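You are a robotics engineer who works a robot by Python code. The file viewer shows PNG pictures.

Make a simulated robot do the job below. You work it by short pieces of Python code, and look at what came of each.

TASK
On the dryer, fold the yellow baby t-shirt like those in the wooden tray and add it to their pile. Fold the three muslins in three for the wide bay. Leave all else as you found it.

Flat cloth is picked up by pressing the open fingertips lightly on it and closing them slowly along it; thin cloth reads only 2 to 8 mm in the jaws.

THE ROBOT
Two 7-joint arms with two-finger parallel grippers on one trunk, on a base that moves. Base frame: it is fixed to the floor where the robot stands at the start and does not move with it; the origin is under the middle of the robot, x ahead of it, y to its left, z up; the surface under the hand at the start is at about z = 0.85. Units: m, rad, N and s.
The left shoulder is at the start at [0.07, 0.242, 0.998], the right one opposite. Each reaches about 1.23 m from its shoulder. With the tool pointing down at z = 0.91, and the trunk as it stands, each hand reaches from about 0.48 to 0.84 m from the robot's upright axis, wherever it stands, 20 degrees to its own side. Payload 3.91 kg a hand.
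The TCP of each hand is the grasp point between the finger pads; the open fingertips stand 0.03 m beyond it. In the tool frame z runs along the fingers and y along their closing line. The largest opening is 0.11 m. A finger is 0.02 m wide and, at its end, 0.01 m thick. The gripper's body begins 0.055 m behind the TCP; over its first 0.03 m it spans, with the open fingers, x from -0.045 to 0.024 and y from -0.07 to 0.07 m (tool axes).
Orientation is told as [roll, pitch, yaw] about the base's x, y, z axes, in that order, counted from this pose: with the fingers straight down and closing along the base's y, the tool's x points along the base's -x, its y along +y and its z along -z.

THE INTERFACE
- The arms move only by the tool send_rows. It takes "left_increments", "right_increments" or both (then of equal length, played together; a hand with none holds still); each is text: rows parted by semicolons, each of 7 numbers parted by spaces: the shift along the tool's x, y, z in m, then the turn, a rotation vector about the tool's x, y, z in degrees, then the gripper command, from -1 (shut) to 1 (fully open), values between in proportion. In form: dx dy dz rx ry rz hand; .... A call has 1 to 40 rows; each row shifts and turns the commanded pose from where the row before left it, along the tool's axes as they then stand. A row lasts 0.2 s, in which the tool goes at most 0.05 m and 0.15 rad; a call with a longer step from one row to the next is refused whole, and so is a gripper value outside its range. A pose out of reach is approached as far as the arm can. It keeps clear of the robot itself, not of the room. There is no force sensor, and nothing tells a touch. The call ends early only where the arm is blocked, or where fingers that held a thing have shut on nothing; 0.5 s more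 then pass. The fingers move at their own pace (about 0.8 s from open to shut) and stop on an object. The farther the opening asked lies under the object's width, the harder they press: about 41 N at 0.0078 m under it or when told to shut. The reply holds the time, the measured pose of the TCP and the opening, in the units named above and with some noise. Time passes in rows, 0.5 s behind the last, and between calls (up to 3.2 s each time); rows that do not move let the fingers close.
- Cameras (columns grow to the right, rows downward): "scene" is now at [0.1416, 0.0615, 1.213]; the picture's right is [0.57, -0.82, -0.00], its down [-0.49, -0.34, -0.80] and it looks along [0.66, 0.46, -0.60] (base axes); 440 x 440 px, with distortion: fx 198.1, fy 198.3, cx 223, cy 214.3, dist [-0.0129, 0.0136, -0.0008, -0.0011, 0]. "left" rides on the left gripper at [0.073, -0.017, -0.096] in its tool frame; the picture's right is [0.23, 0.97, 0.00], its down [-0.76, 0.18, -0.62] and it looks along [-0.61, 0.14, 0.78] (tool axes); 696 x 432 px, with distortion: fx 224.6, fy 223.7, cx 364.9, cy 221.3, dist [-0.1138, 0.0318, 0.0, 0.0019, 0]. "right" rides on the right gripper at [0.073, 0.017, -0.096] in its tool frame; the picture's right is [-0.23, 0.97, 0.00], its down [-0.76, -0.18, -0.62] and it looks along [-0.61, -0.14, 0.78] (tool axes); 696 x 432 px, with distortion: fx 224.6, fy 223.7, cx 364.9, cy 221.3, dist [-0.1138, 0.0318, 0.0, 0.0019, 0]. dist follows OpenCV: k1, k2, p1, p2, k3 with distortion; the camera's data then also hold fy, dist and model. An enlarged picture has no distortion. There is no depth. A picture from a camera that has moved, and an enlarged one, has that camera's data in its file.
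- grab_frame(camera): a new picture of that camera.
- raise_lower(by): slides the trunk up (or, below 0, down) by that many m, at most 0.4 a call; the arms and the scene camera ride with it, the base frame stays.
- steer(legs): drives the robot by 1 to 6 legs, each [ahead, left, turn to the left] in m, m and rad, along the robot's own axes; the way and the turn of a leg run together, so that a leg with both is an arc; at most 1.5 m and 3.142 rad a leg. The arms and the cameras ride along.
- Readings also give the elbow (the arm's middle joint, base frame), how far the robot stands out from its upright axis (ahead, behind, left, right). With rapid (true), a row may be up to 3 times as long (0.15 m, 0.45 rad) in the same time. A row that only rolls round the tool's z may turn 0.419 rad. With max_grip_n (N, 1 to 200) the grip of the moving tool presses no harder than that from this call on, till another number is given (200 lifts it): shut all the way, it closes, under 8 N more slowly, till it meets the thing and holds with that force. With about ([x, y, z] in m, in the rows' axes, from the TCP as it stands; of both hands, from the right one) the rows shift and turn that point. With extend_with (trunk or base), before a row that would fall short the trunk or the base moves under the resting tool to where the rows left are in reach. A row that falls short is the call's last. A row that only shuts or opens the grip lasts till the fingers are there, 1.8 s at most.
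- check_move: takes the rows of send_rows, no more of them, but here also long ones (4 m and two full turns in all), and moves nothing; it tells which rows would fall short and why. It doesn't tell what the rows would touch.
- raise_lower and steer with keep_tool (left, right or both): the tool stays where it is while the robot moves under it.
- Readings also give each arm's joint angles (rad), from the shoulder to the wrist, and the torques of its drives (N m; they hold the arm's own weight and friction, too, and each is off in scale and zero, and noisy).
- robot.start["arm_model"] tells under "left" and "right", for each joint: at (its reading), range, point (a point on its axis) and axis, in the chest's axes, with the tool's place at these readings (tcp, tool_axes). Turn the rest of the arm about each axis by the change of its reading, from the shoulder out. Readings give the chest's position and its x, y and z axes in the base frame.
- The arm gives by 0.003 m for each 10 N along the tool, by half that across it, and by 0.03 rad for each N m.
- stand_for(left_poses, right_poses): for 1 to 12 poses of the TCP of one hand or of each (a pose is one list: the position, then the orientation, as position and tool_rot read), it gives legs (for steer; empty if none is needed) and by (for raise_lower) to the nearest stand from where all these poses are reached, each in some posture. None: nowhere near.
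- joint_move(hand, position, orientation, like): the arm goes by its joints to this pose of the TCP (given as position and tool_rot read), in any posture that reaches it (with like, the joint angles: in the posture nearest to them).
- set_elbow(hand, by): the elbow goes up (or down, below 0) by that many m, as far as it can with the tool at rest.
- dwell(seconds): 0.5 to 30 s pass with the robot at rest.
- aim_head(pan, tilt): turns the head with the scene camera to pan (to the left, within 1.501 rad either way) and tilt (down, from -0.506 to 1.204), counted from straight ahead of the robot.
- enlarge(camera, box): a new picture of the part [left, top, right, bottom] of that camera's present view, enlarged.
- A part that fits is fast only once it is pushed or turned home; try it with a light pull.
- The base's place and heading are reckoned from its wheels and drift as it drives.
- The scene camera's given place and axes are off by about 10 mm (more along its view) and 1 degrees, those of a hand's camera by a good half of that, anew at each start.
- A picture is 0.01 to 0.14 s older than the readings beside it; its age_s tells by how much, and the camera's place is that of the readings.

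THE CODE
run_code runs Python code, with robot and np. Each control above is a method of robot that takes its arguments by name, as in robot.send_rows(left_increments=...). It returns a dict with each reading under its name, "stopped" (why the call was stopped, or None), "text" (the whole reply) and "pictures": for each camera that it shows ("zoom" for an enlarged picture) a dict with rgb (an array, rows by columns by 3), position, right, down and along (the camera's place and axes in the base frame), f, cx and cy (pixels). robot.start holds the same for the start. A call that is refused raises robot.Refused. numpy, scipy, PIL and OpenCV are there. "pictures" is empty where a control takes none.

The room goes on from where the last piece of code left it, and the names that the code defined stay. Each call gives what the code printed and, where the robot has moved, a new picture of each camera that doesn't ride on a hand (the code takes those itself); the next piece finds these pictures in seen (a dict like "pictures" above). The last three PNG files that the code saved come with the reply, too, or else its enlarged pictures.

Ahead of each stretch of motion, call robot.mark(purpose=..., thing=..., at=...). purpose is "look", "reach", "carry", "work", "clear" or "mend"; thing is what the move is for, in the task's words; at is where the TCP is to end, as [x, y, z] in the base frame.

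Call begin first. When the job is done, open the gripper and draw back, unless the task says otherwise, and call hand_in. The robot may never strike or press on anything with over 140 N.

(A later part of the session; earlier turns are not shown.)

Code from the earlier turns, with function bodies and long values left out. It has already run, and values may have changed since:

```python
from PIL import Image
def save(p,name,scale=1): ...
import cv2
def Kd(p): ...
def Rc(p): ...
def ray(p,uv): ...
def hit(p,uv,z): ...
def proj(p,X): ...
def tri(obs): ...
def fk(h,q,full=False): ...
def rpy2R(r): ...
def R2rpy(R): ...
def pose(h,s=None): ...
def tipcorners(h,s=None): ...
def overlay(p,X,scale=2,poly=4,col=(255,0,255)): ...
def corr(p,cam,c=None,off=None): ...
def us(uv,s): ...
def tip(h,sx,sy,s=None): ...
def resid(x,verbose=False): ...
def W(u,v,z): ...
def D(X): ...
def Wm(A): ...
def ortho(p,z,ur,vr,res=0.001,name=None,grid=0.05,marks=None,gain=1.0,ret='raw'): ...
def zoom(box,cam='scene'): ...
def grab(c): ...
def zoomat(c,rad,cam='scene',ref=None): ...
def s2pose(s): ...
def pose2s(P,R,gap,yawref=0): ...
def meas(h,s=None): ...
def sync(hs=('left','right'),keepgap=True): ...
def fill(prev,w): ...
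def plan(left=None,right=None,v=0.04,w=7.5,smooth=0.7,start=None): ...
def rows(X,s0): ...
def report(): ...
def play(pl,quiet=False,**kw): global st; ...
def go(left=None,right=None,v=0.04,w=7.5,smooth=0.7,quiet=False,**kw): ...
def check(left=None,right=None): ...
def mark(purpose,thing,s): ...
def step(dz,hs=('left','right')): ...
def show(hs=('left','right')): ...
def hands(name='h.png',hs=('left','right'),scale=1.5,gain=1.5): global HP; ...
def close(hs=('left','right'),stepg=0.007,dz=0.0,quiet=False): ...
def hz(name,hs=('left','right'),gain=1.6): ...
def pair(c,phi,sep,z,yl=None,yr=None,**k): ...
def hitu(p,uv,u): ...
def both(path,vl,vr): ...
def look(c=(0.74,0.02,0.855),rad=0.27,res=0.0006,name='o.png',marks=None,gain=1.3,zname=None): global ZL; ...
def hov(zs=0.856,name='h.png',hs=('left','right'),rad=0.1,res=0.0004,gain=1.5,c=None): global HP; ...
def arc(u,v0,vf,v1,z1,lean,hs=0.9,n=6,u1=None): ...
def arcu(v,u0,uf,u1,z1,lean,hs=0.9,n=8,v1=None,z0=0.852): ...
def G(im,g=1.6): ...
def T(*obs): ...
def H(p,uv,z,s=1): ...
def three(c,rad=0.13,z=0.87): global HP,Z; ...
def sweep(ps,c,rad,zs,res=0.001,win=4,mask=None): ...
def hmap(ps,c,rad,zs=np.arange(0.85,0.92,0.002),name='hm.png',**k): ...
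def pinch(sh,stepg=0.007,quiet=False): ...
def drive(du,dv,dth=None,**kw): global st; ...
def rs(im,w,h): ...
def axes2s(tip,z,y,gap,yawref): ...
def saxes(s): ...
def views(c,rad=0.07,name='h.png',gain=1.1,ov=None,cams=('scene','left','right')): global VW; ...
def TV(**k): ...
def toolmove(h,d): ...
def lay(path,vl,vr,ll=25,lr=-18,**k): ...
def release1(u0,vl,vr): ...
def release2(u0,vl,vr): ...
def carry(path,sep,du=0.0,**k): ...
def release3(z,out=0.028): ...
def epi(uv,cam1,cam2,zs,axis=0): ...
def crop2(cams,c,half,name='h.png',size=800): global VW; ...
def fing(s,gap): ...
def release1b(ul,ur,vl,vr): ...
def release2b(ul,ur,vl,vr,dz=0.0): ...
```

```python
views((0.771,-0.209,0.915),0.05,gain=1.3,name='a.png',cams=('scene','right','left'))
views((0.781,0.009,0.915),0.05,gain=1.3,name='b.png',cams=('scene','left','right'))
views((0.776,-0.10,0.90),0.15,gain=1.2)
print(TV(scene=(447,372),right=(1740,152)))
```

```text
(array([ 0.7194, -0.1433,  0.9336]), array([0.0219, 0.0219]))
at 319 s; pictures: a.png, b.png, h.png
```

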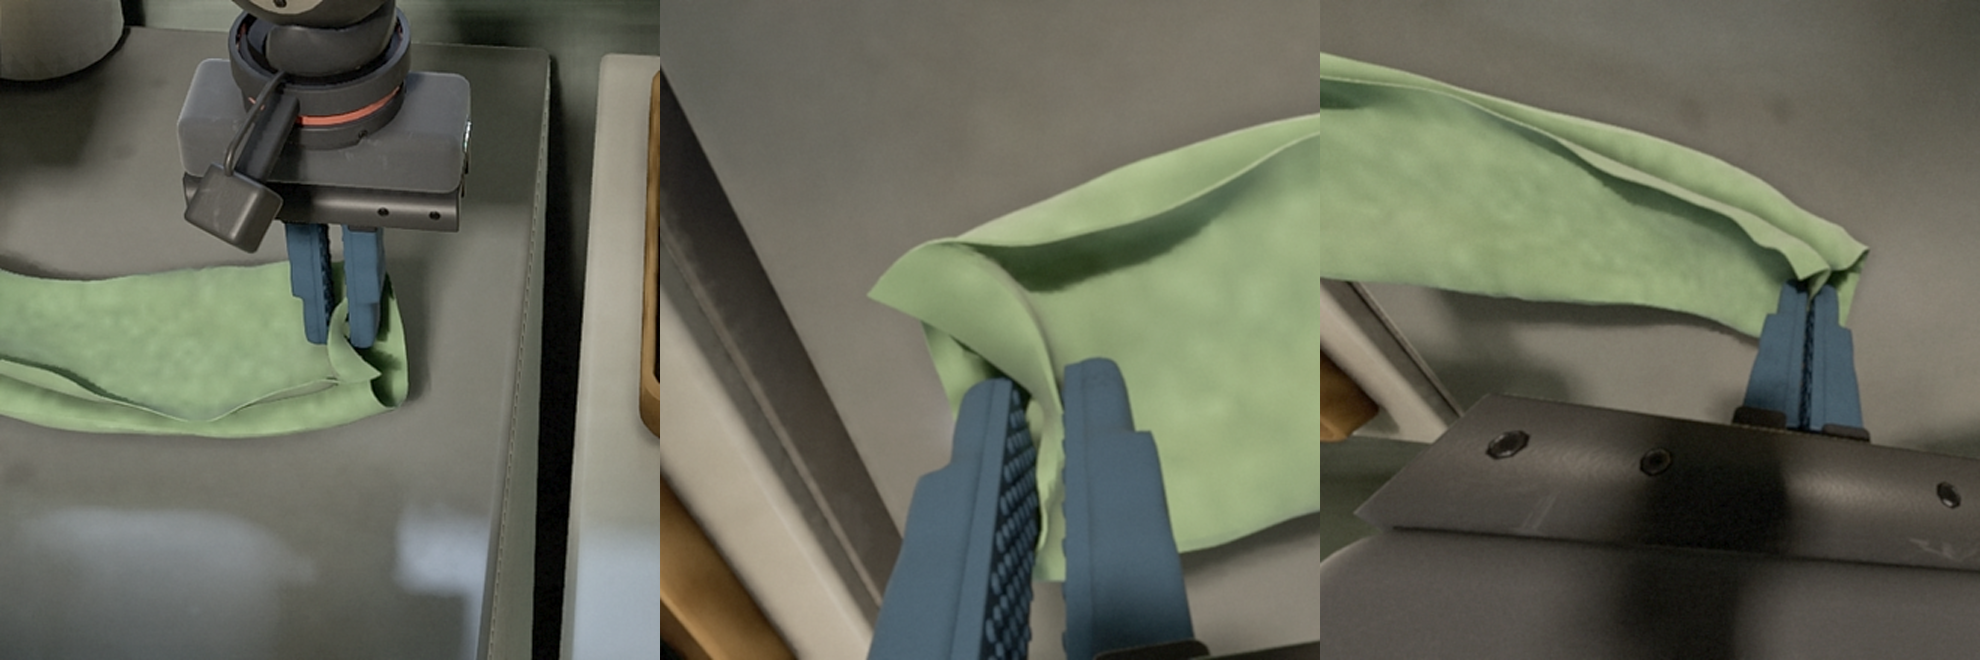

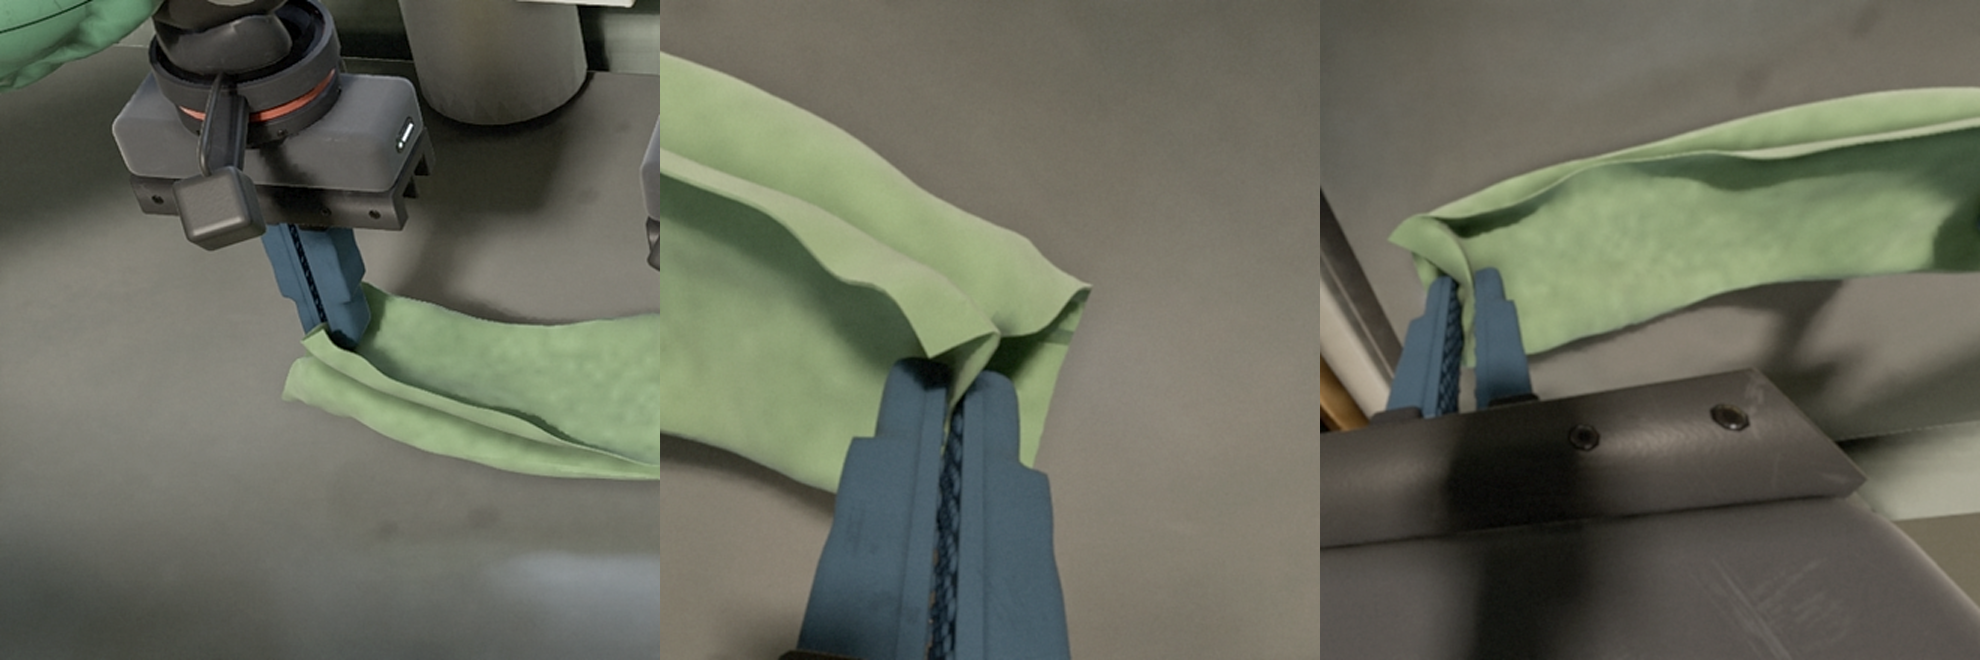

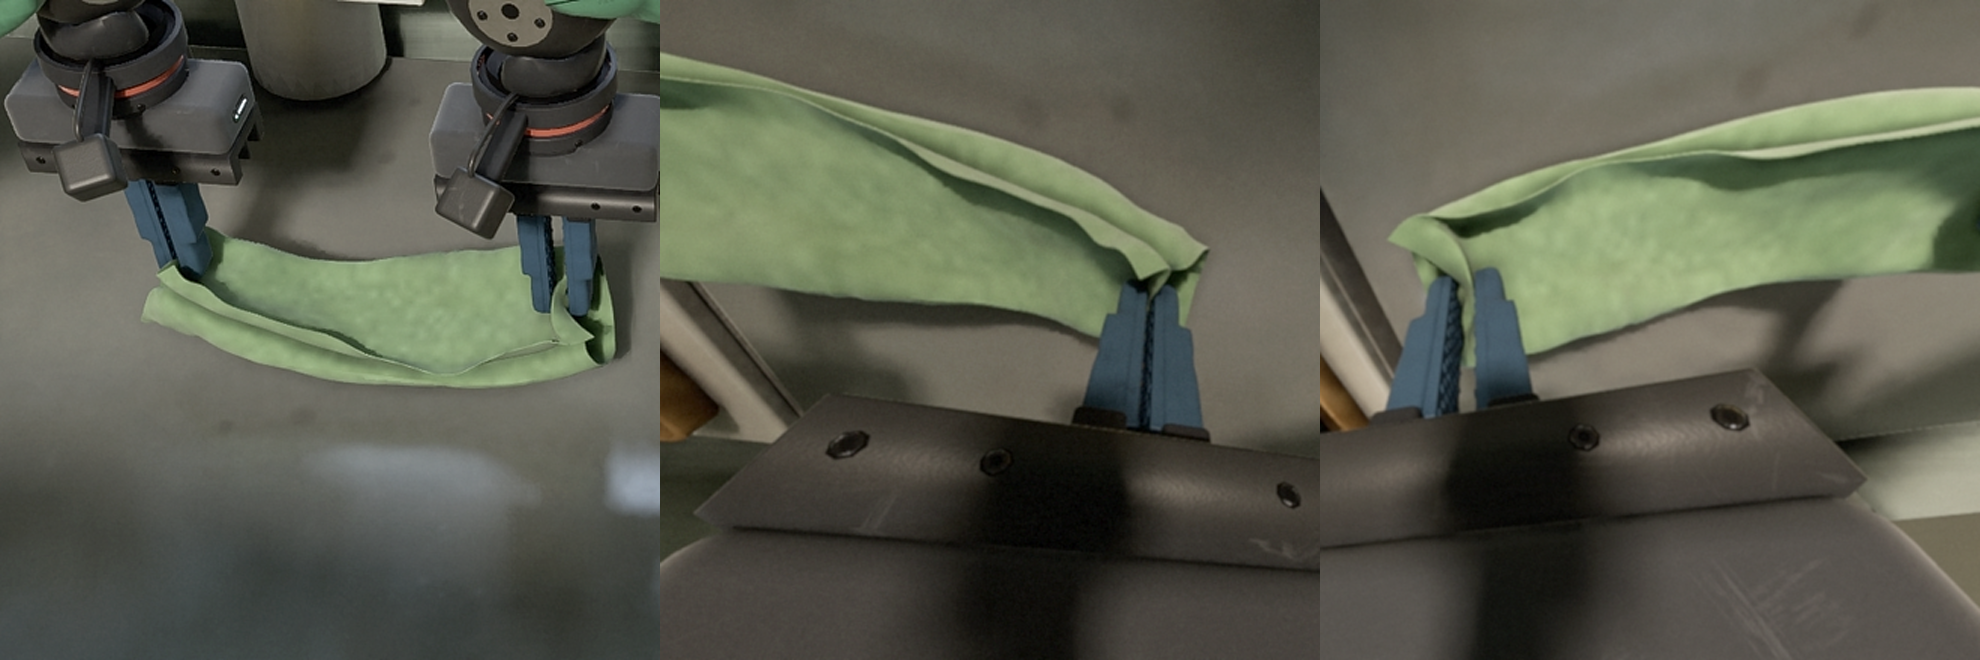

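```python
carry([(0.778,-0.125,0.945),(0.785,-0.165,0.975)],0.226,0.005,v=0.015)
views((0.785,-0.165,0.955),0.15,gain=1.2)
```

```text
8 rows, t 320.7
left tip [ 0.7902 -0.0528  0.9739 -0.0266 -0.1145  0.1146  0.0019] err [ 0.0002 -0.0008 -0.0011] q [ 1.19  0.99 -1.25  1.98  1.37 -1.64  0.96] elb [0.46 0.33 1.17]
right tip [ 0.7802 -0.2774  0.9756  0.0881  0.1146  0.0002  0.0086] err [0.0002 0.0006 0.0006] q [ 1.74  0.36 -1.92  1.83  1.65 -1.25  1.42] elb [ 0.66 -0.74  1.36]
at 321 s; pictures: scene, h.png
```

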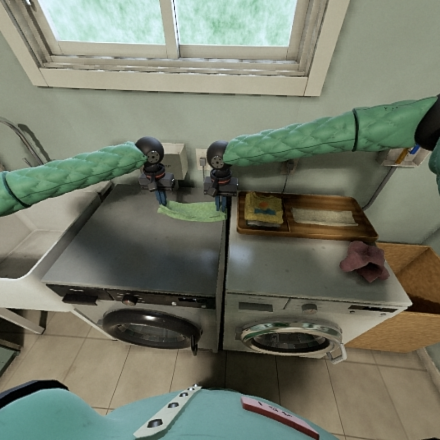

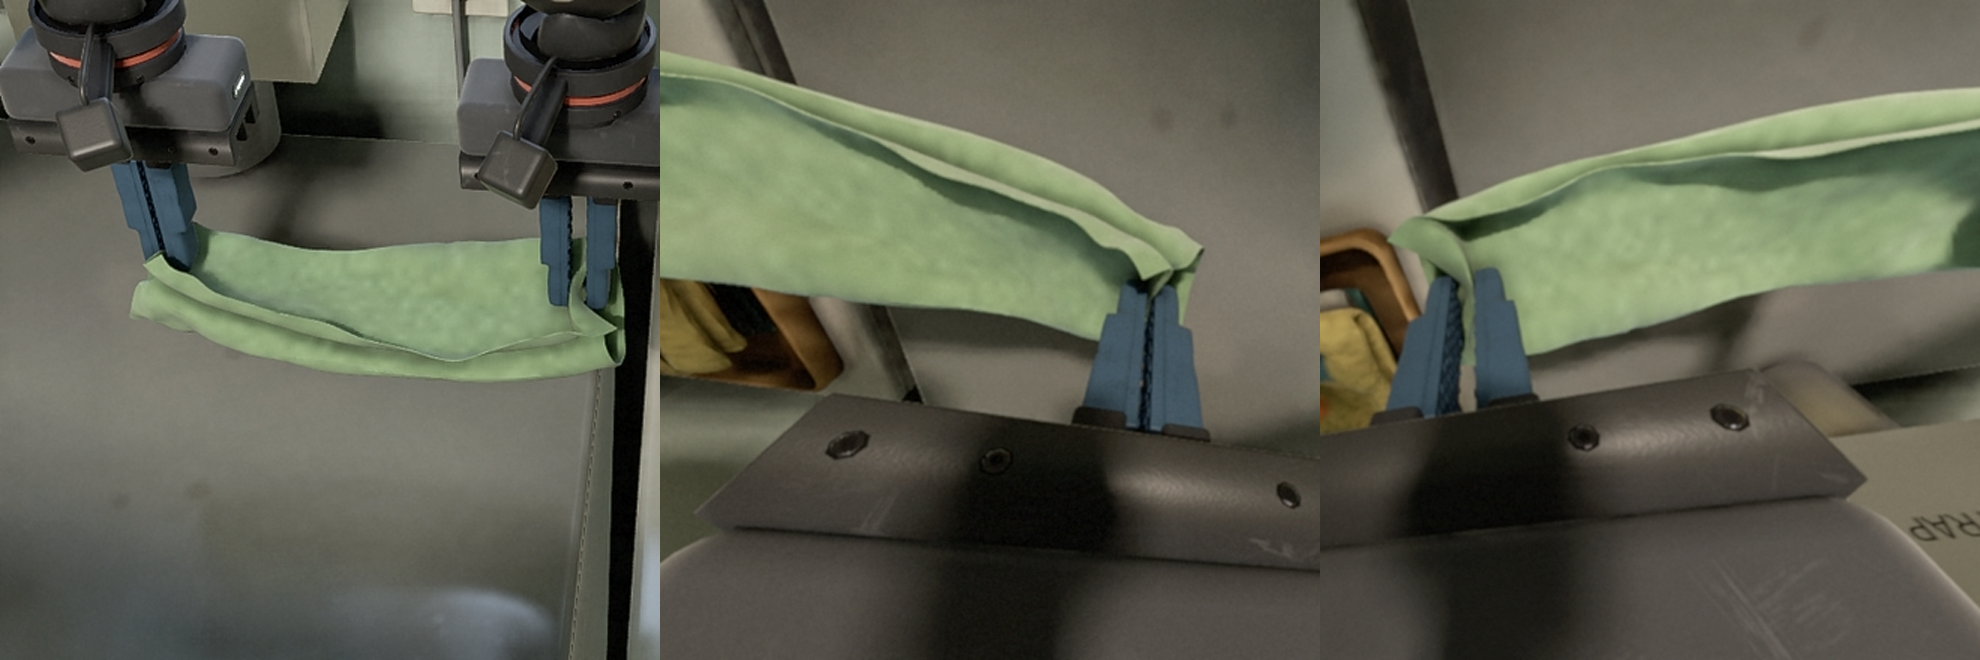

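```python
carry([(0.80,-0.24,1.0),(0.86,-0.55,1.008),(0.892,-0.72,0.98),(0.897,-0.731,0.94)],0.227,0.001,v=0.028)
views((0.897,-0.731,0.90),0.17,gain=1.2)
hov(0.866,rad=0.12,res=0.0004,name='b.png')
```

```text
24 rows, t 326.8
left tip [ 0.8984 -0.617   0.9379 -0.0265  0.0001  0.1146  0.0019] err [ 0.0004  0.0005 -0.0021] q [ 1.3  -0.04 -1.38  1.19  1.24 -1.64  1.2 ] elb [ 0.67 -0.16  1.14]
right tip [ 0.8968 -0.843   0.9385  0.0881  0.1146  0.0002  0.0086] err [ 0.0008  0.0015 -0.0015] q [ 1.75  1.03 -2.03  1.57  1.66 -1.26  0.5 ] elb [ 0.45 -1.03  1.32]
Traceback (most recent call last):
  File "code133", line 3, in <module>
    hov(0.866,rad=0.12,res=0.0004,name='b.png')
    ~~~^^^^^^^^^^^^^^^^^^^^^^^^^^^^^^^^^^^^^^^^
  File "code22", line 13, in hov
    Image.fromarray(np.vstack(ims)).save(name)
                    ~~~~~~~~~^^^^^
ValueError: all the input array dimensions except for the concatenation axis must match exactly, but along dimension 1, the array at index 0 has size 1567 and the array at index 1 has size 1568
at 327 s; pictures: scene, h.png
```

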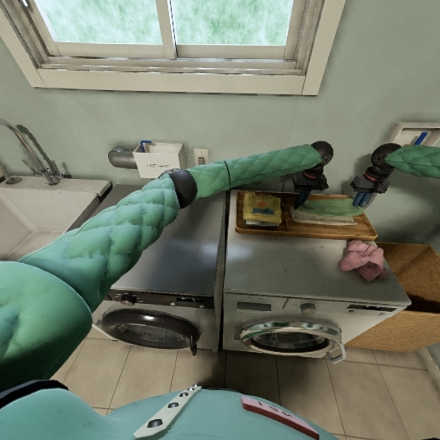

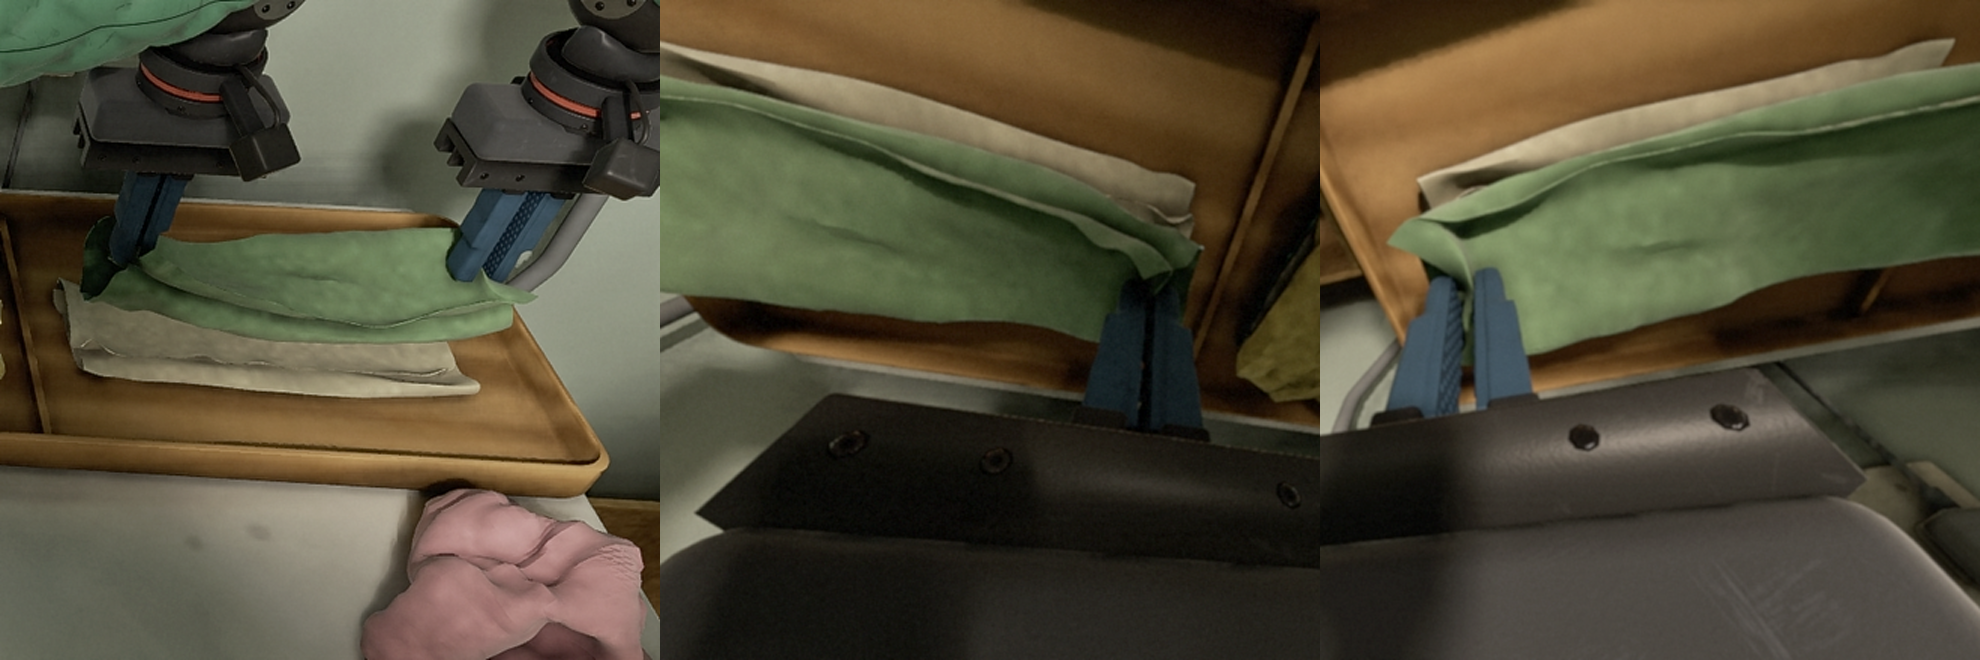

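```python
print('cream RF',TV(scene=(480,388),right=(1420,177)))
print('cream LF',TV(scene=(80,367),left=(1195,185)))
print('green LF',TV(scene=(85,298),left=(1201,247)))
print('green lip R',TV(scene=(538,297),right=(1389,239)))
for uv in [(330,342),(200,327),(440,338)]: print(uv,hitu(VW['scene'],uv,0.852))
for z in (0.862,): print(H(VW['scene'],(300,392),z) )
```

```text
cream RF (array([ 0.8584, -0.8619,  0.8692]), array([0.0005, 0.0005]))
cream LF (array([ 0.8627, -0.5986,  0.86  ]), array([0.0008, 0.0008]))
green LF (array([ 0.881 , -0.5937,  0.9077]), array([0.0015, 0.0015]))
green lip R (array([ 0.8627, -0.8635,  0.9489]), array([0.0002, 0.0002]))
(330, 342) [[ 0.852  -0.7463  0.9088]]
(200, 327) [[ 0.852  -0.6605  0.9151]]
(440, 338) [[ 0.852  -0.8123  0.9183]]
[[ 0.8505 -0.7436  0.862 ]]
at 327 s; pictures: none, as the robot has not moved
```

```python
carry([(0.896,-0.731,0.905),(0.897,-0.731,0.877)],0.224,0.0,v=0.012,smooth=0.5)
views((0.897,-0.731,0.875),0.17,gain=1.3)
```

```text
7 rows, t 328.7
left tip [ 0.8978 -0.6183  0.8749 -0.0265  0.      0.      0.0019] err [ 0.0008  0.0007 -0.0021] q [ 1.25 -0.04 -1.42  1.15  1.2  -1.57  1.18] elb [ 0.66 -0.16  1.11]
right tip [ 0.8976 -0.8415  0.8757  0.0881  0.0002 -0.1146  0.0086] err [ 0.0006  0.0015 -0.0013] q [ 1.67  1.   -2.04  1.53  1.63 -1.18  0.5 ] elb [ 0.46 -1.02  1.29]
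at 329 s; pictures: scene, h.png
```

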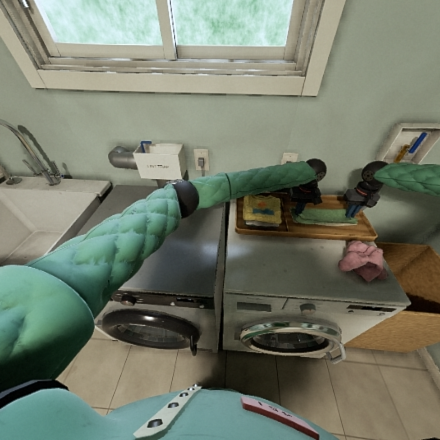

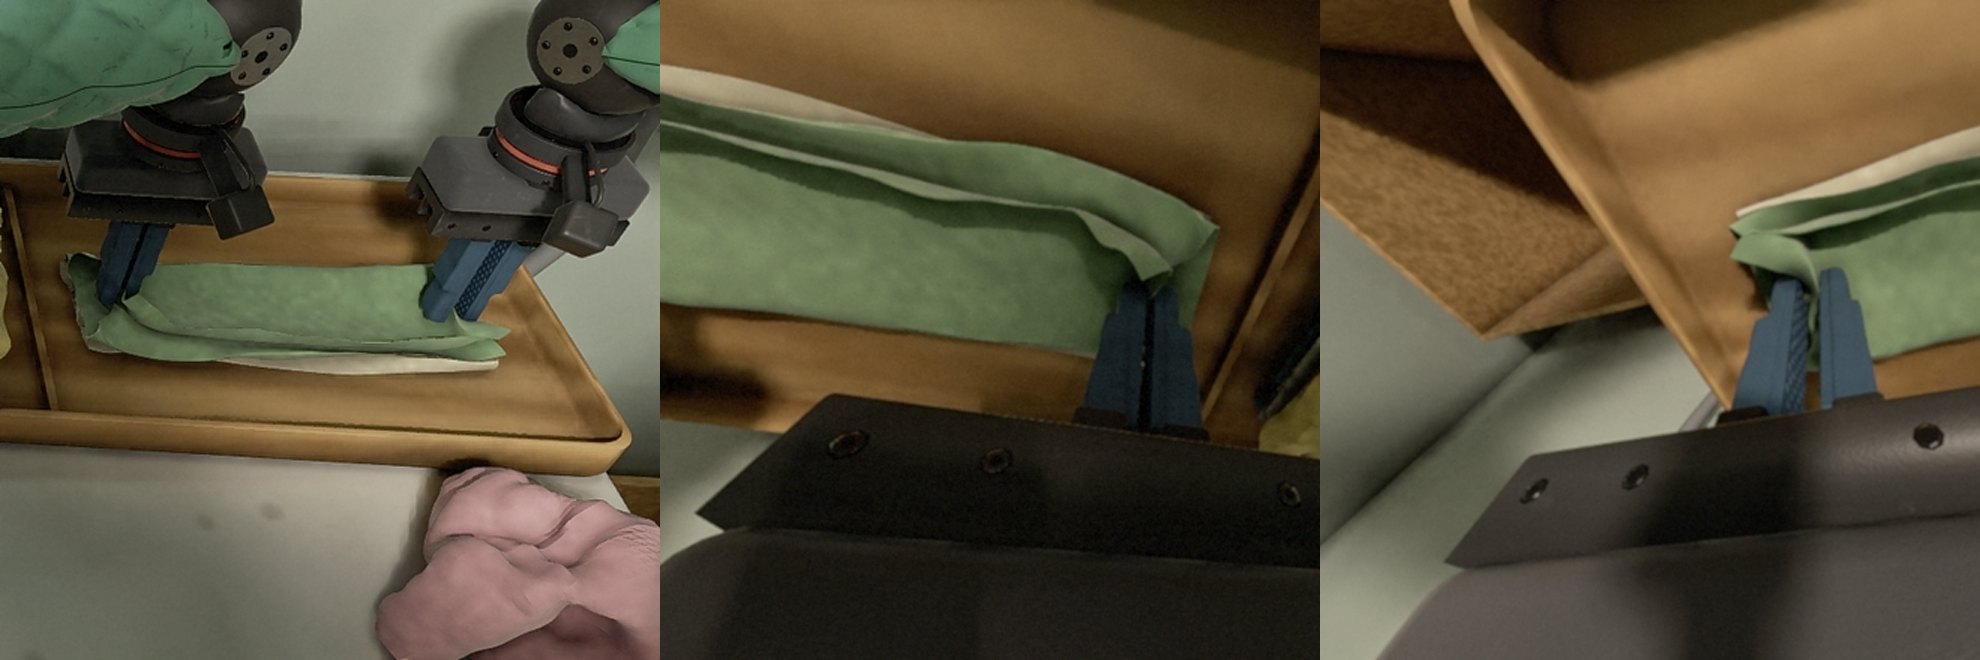

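```python
mark('clear','green muslin',[0.897,-0.87,0.92])
release3(0.871)
report()
views((0.897,-0.731,0.875),0.17,gain=1.3)
views((0.67,-0.82,0.87),0.12,gain=1.3,name='a.png',cams=('scene',))
look((0.67,-0.80,0.862),0.14,0.0004)
```

```text
left tip [ 0.8976 -0.5912  0.9205 -0.0265 -0.0001 -0.1146  0.0189] err [ 0.0006 -0.0002 -0.0026] q [ 1.29  0.01 -1.4   1.24  1.24 -1.62  1.2 ] elb [ 0.67 -0.13  1.13]
right tip [ 0.8979 -0.87    0.9211  0.0878  0.115  -0.2863  0.0208] err [ 0.0009  0.001  -0.0012] q [ 1.73  1.04 -2.04  1.53  1.66 -1.24  0.44] elb [ 0.44 -1.03  1.31]
at 331 s; pictures: scene, h.png, a.png, o.png
```

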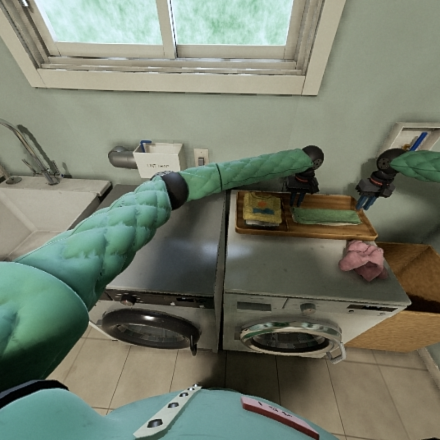

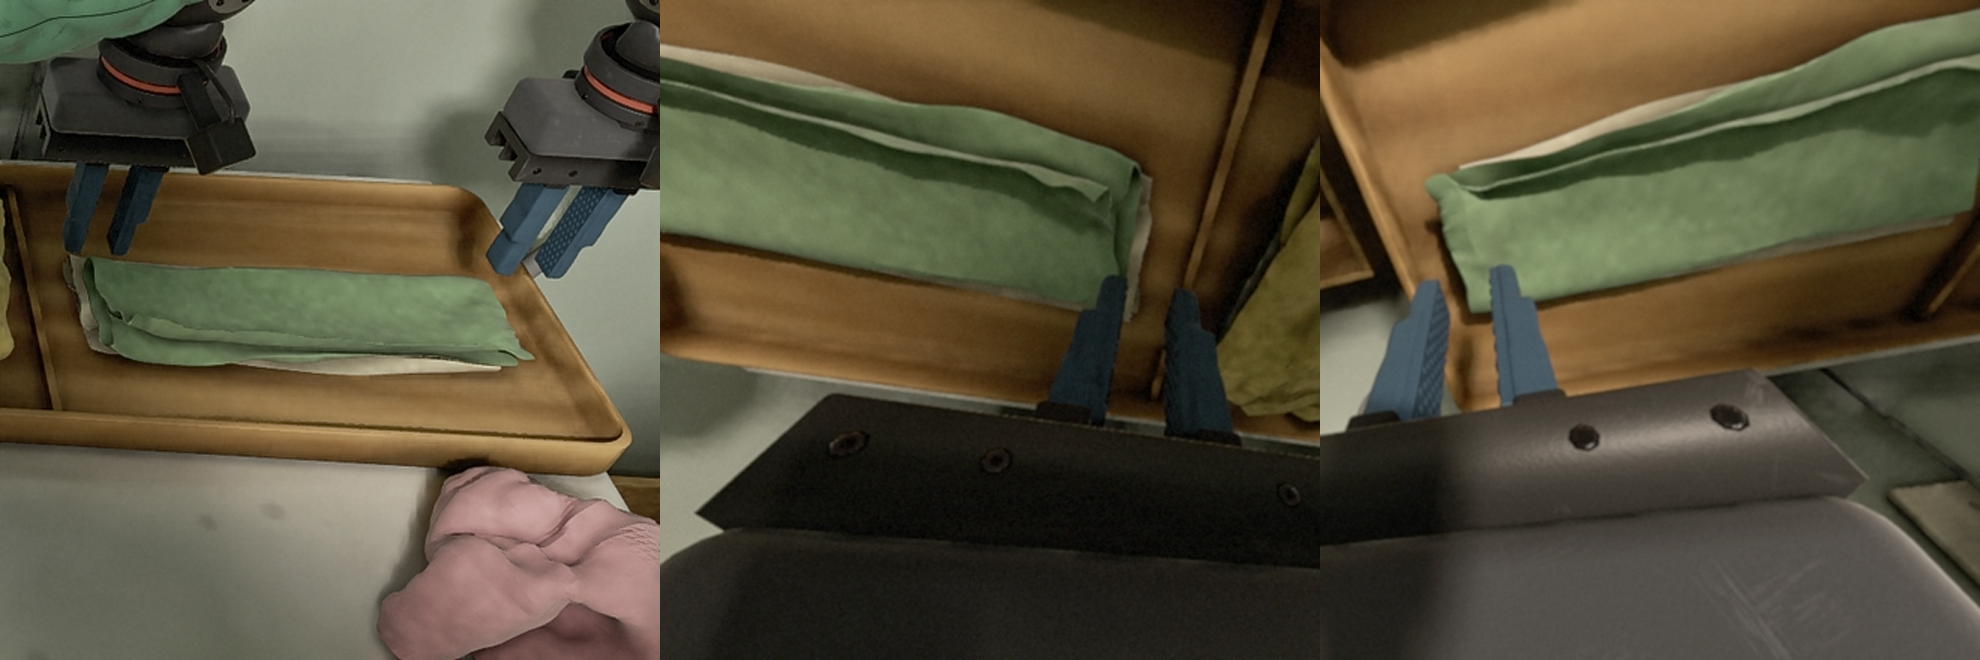

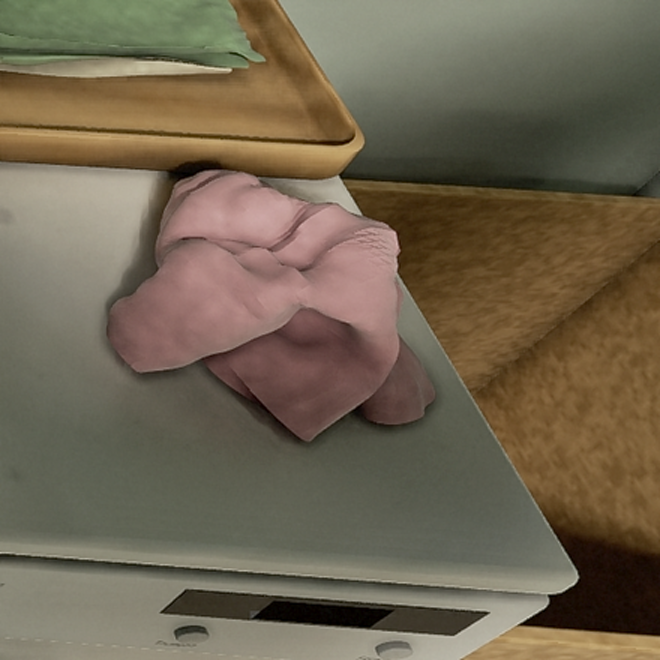

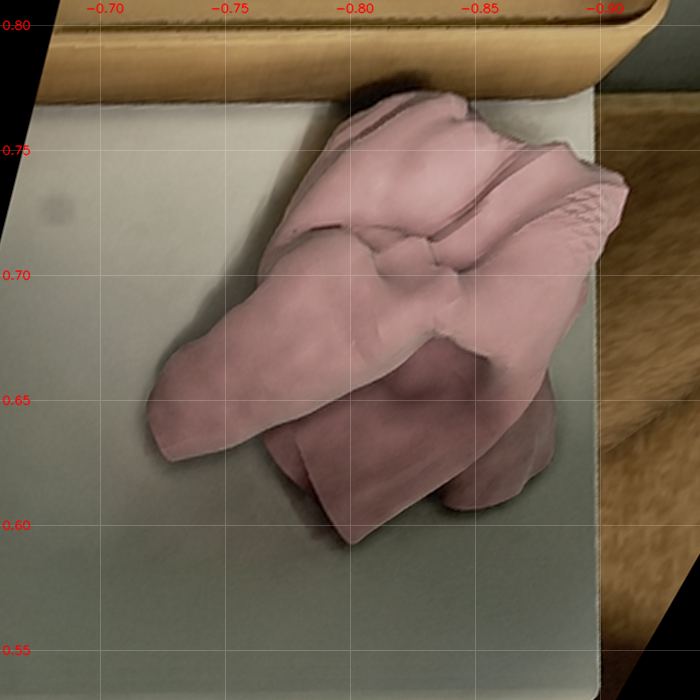

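```python
am=robot.start['arm_model']
print([np.round(j['range'],2) for j in (am['right']['joints'] if 'joints' in am['right'] else am['right'])] if not isinstance(am['right'],dict) or 'joints' in am['right'] else am['right'])
Lw=[[0.87,-0.53,0.98,-10,0,0,0.02],[0.80,-0.25,1.05,-45,0,15,0.026],[0.74,0.08,1.10,-70,-10,35,0.03]]
Rw=[[0.86,-0.86,0.96,10,0,0,0.025],[0.72,-0.83,0.975,45,0,0,0.03],[0.607,-0.80,0.93,90,0,0,0.033]]
check(Lw,Rw)
Rw2=[[0.86,-0.86,0.96,-10,0,0,0.025],[0.72,-0.83,0.975,-45,0,0,0.03],[0.607,-0.80,0.93,-90,0,0,0.033]]
check(Lw,Rw2)
```

```text
{'at': [1.86419, 0.41434, -1.47533, 1.87902, 1.88722, -1.68407, 1.49627], 'range': [[-1.15192, 2.96706], [-0.40143, 2.56563], [-2.56563, 2.56563], [0.03491, 2.51327], [-2.86234, 2.86234], [-2.00713, 2.00713], [-3.00197, 3.00197]], 'point': [[0.062, -0.16, 0.0006], [0.062, -0.2466, 0.0002], [0.2038, -0.3121, 0.044], [0.5479, -0.4312, 0.1542], [0.5944, -0.2771, 0.1856], [0.619, 0.059, 0.2269], [0.6198, 0.0594, 0.1719]], 'axis': [[0.0, -1.0, -0.0041], [0.2968, 0.0039, -0.9549], [0.8741, -0.4037, 0.27], [-0.3321, -0.0911, 0.9388], [0.0725, 0.9899, 0.1218], [0.9971, -0.0748, 0.014], [0.0146, 0.0077, -0.9999]], 'slides': [False, False, False, False, False, False, False], 'tcp': [0.6218, 0.0604, 0.0369], 'tool_axes': [[-0.9999, 0.0004, -0.0146], [0.0002, 1.0, 0.0077], [0.0146, 0.0077, -0.9999]]}
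every row is in reach
every row is in reach
at 331 s; pictures: scene
```

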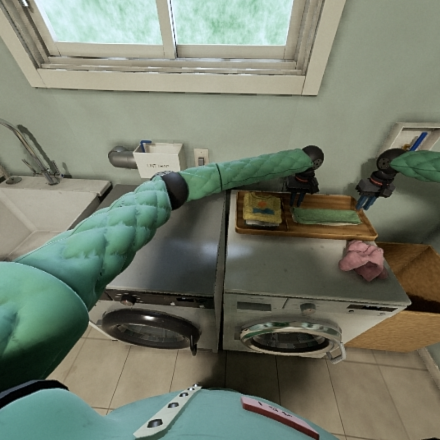

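```python
mark('reach','pink muslin',[0.607,-0.80,0.848])
Rw2=[[0.86,-0.86,0.96,-10,0,0,0.025],[0.72,-0.83,0.98,-50,0,0,0.03],[0.603,-0.80,0.925,-100,0,0,0.033]]
go(Lw,Rw2,v=0.042,w=7.5)
hov(0.858,hs=('right',),rad=0.1,res=0.0003,gain=1.4,c={'right':(0.65,-0.80)})
views((0.62,-0.80,0.865),0.07,gain=1.4,name='a.png',cams=('scene','right'))
```

```text
20 rows, t 336.5
left tip [  0.7399   0.0797   1.0986 -69.616  -10.1686  34.6218   0.0308] err [-0.0001 -0.0003 -0.0014] q [ 1.01  1.44 -0.96  2.01  1.97 -1.18 -0.74] elb [0.25 0.43 1.25]
right tip [   0.6037   -0.7996    0.9235 -100.0078   -0.1328   -0.0929    0.0338] err [ 0.0007  0.0004 -0.0015] q [ 1.78  1.46 -2.09  2.25  1.38 -1.31  2.54] elb [ 0.23 -1.12  1.28]
at 337 s; pictures: scene, h.png, a.png
```

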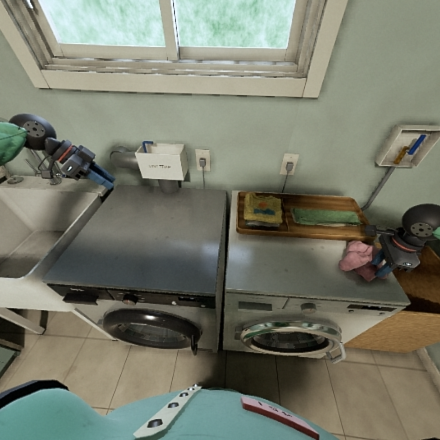

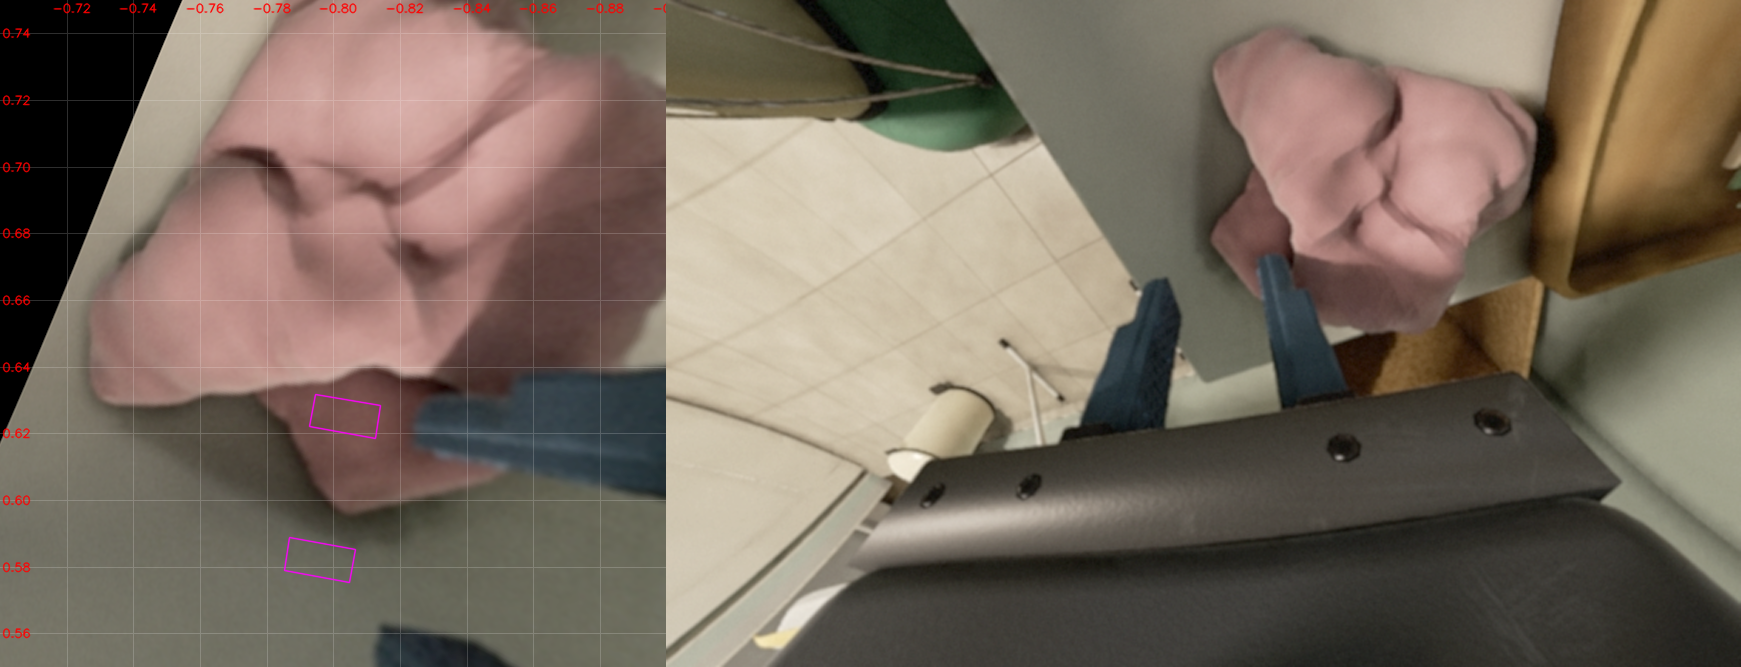

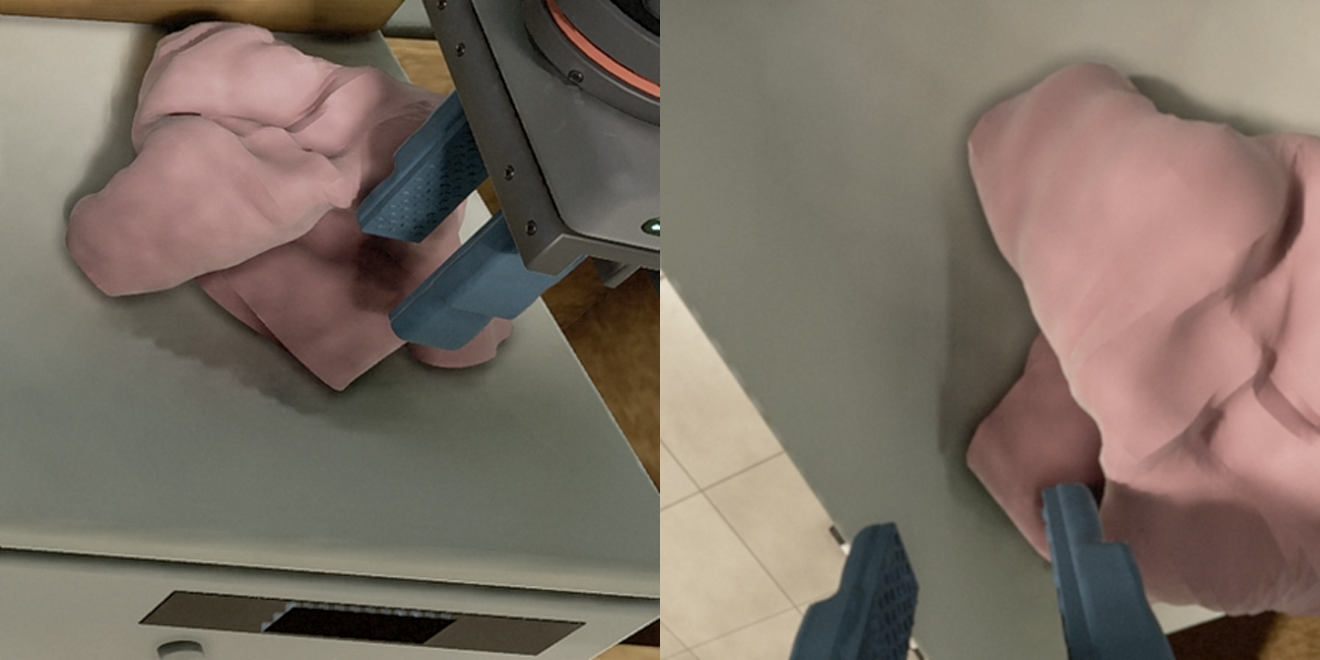

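```python
go(right=[[0.604,-0.8055,0.875],[0.6055,-0.806,0.849]],v=0.015,smooth=0.5)
pinch({'right':(0.0138,-0.0025)})
views((0.62,-0.80,0.865),0.07,gain=1.4,name='a.png',cams=('scene','right'))
```

```text
7 rows, t 338.3
left tip [  0.7391   0.0801   1.099  -69.6965 -10.2546  34.7073   0.0308] err [-0.0009  0.0001 -0.001 ] q [ 1.01  1.44 -0.96  2.01  1.97 -1.18 -0.74] elb [0.25 0.43 1.25]
right tip [   0.6056   -0.8051    0.851  -100.0081   -0.4149   -0.0431    0.0335] err [0.0001 0.0009 0.002 ] q [ 1.65  1.42 -2.12  2.18  1.29 -1.18  2.56] elb [ 0.26 -1.11  1.27]
7 rows, t 339.9
left tip [  0.7393   0.0799   1.099  -69.6765 -10.1742  34.7391   0.0308] err [-0.0007 -0.0001 -0.001 ] q [ 1.01  1.44 -0.96  2.01  1.97 -1.18 -0.74] elb [0.25 0.43 1.25]
right tip [   0.6193   -0.8065    0.8511 -100.1225   -0.3022   -0.0625    0.0019] err [0.     0.002  0.0021] q [ 1.65  1.4  -2.11  2.16  1.31 -1.18  2.55] elb [ 0.27 -1.11  1.27]
at 340 s; pictures: scene, a.png
```

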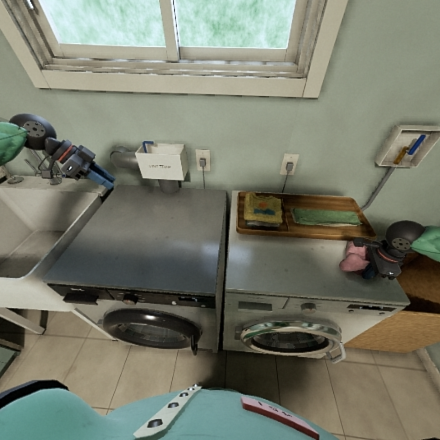

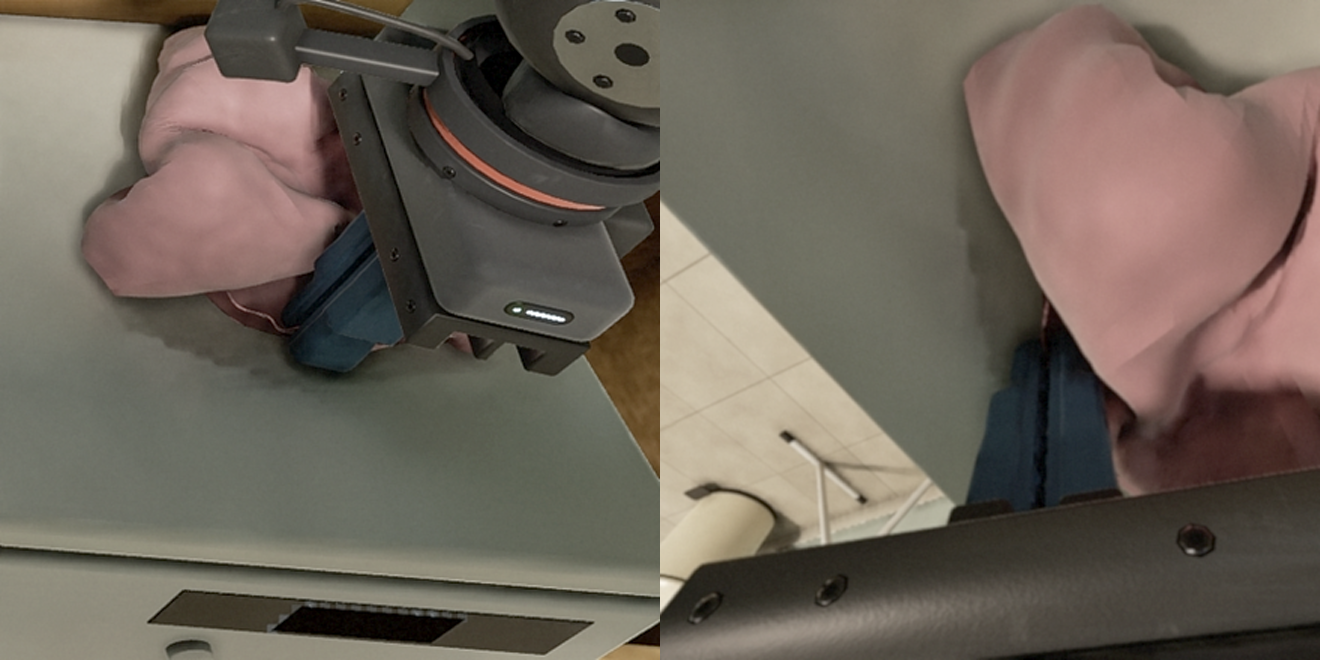

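```python
mark('carry','pink muslin',[0.76,-0.12,1.22])
go(right=[[0.622,-0.805,0.92,-100],[0.635,-0.79,1.10,-95],[0.655,-0.74,1.21,-85],[0.70,-0.48,1.235,-50]],v=0.035,w=7)
views((0.70,-0.48,1.09),0.19,gain=1.3)
```

```text
20 rows, t 344.4
left tip [  0.7394   0.08     1.099  -69.6765 -10.1742  34.7391   0.0308] err [-0.0006  0.     -0.001 ] q [ 1.01  1.45 -0.96  2.02  1.97 -1.18 -0.73] elb [0.25 0.44 1.25]
right tip [  0.6998  -0.4782   1.2343 -49.9889  -0.0282  -0.3229   0.0019] err [-0.0002  0.0018 -0.0007] q [ 2.    0.8  -1.7   2.11  1.91 -1.57  2.15] elb [ 0.51 -0.95  1.44]
at 345 s; pictures: scene, h.png
```

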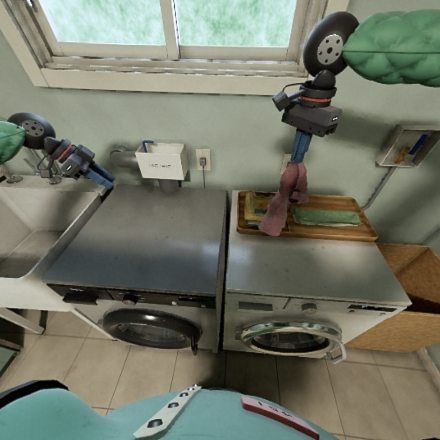

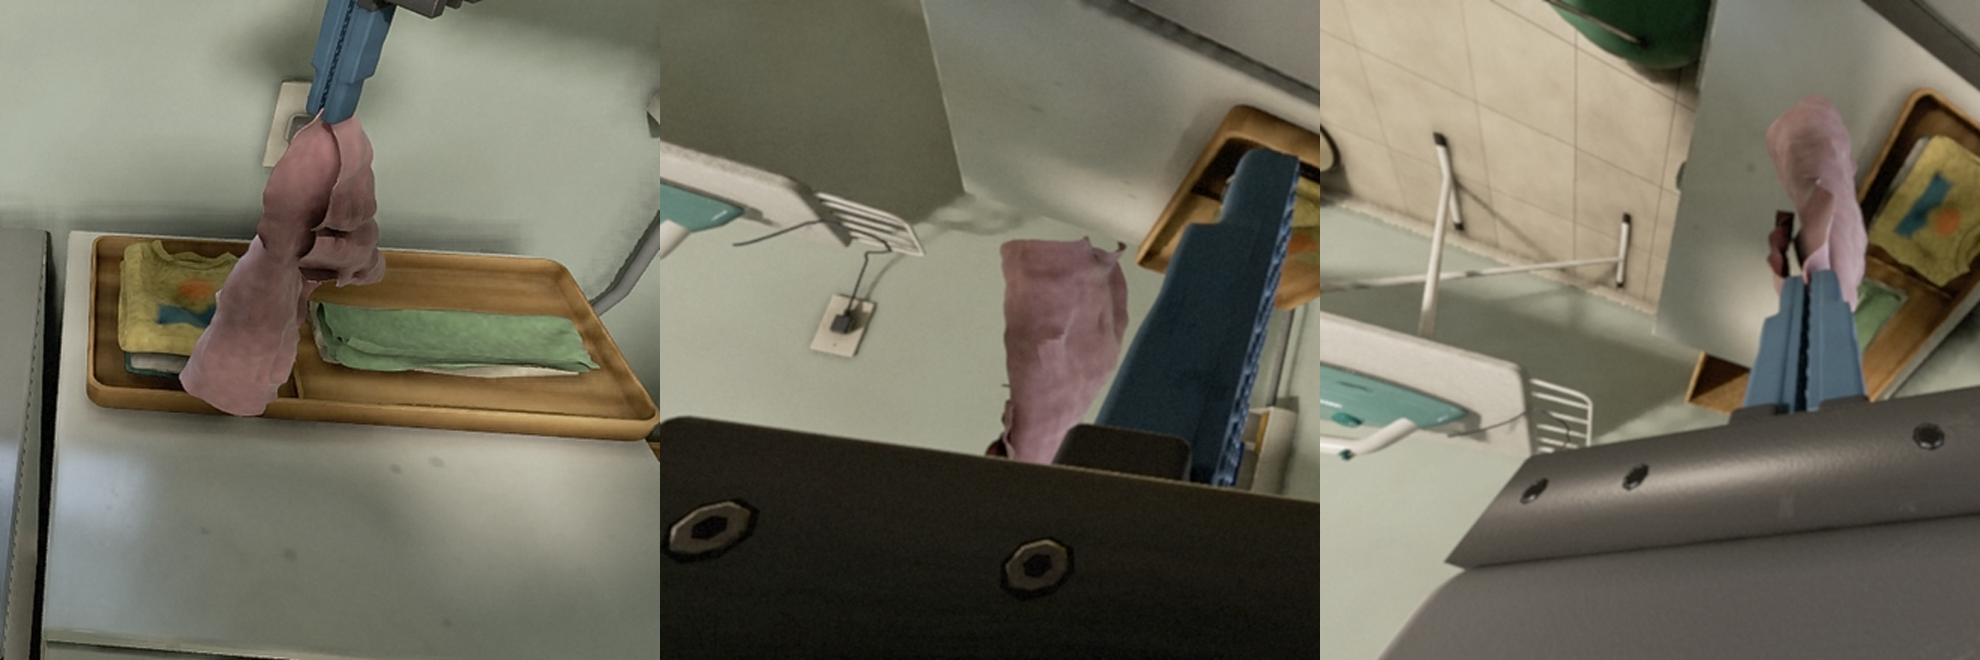

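```python
views((0.70,-0.47,1.11),0.115,gain=1.5)
Image.fromarray(cv2.resize(VW['scene']['rgb'],None,fx=1.6,fy=1.6,interpolation=cv2.INTER_CUBIC)).save('a.png')
```

```text
at 348 s; pictures: h.png, a.png
```

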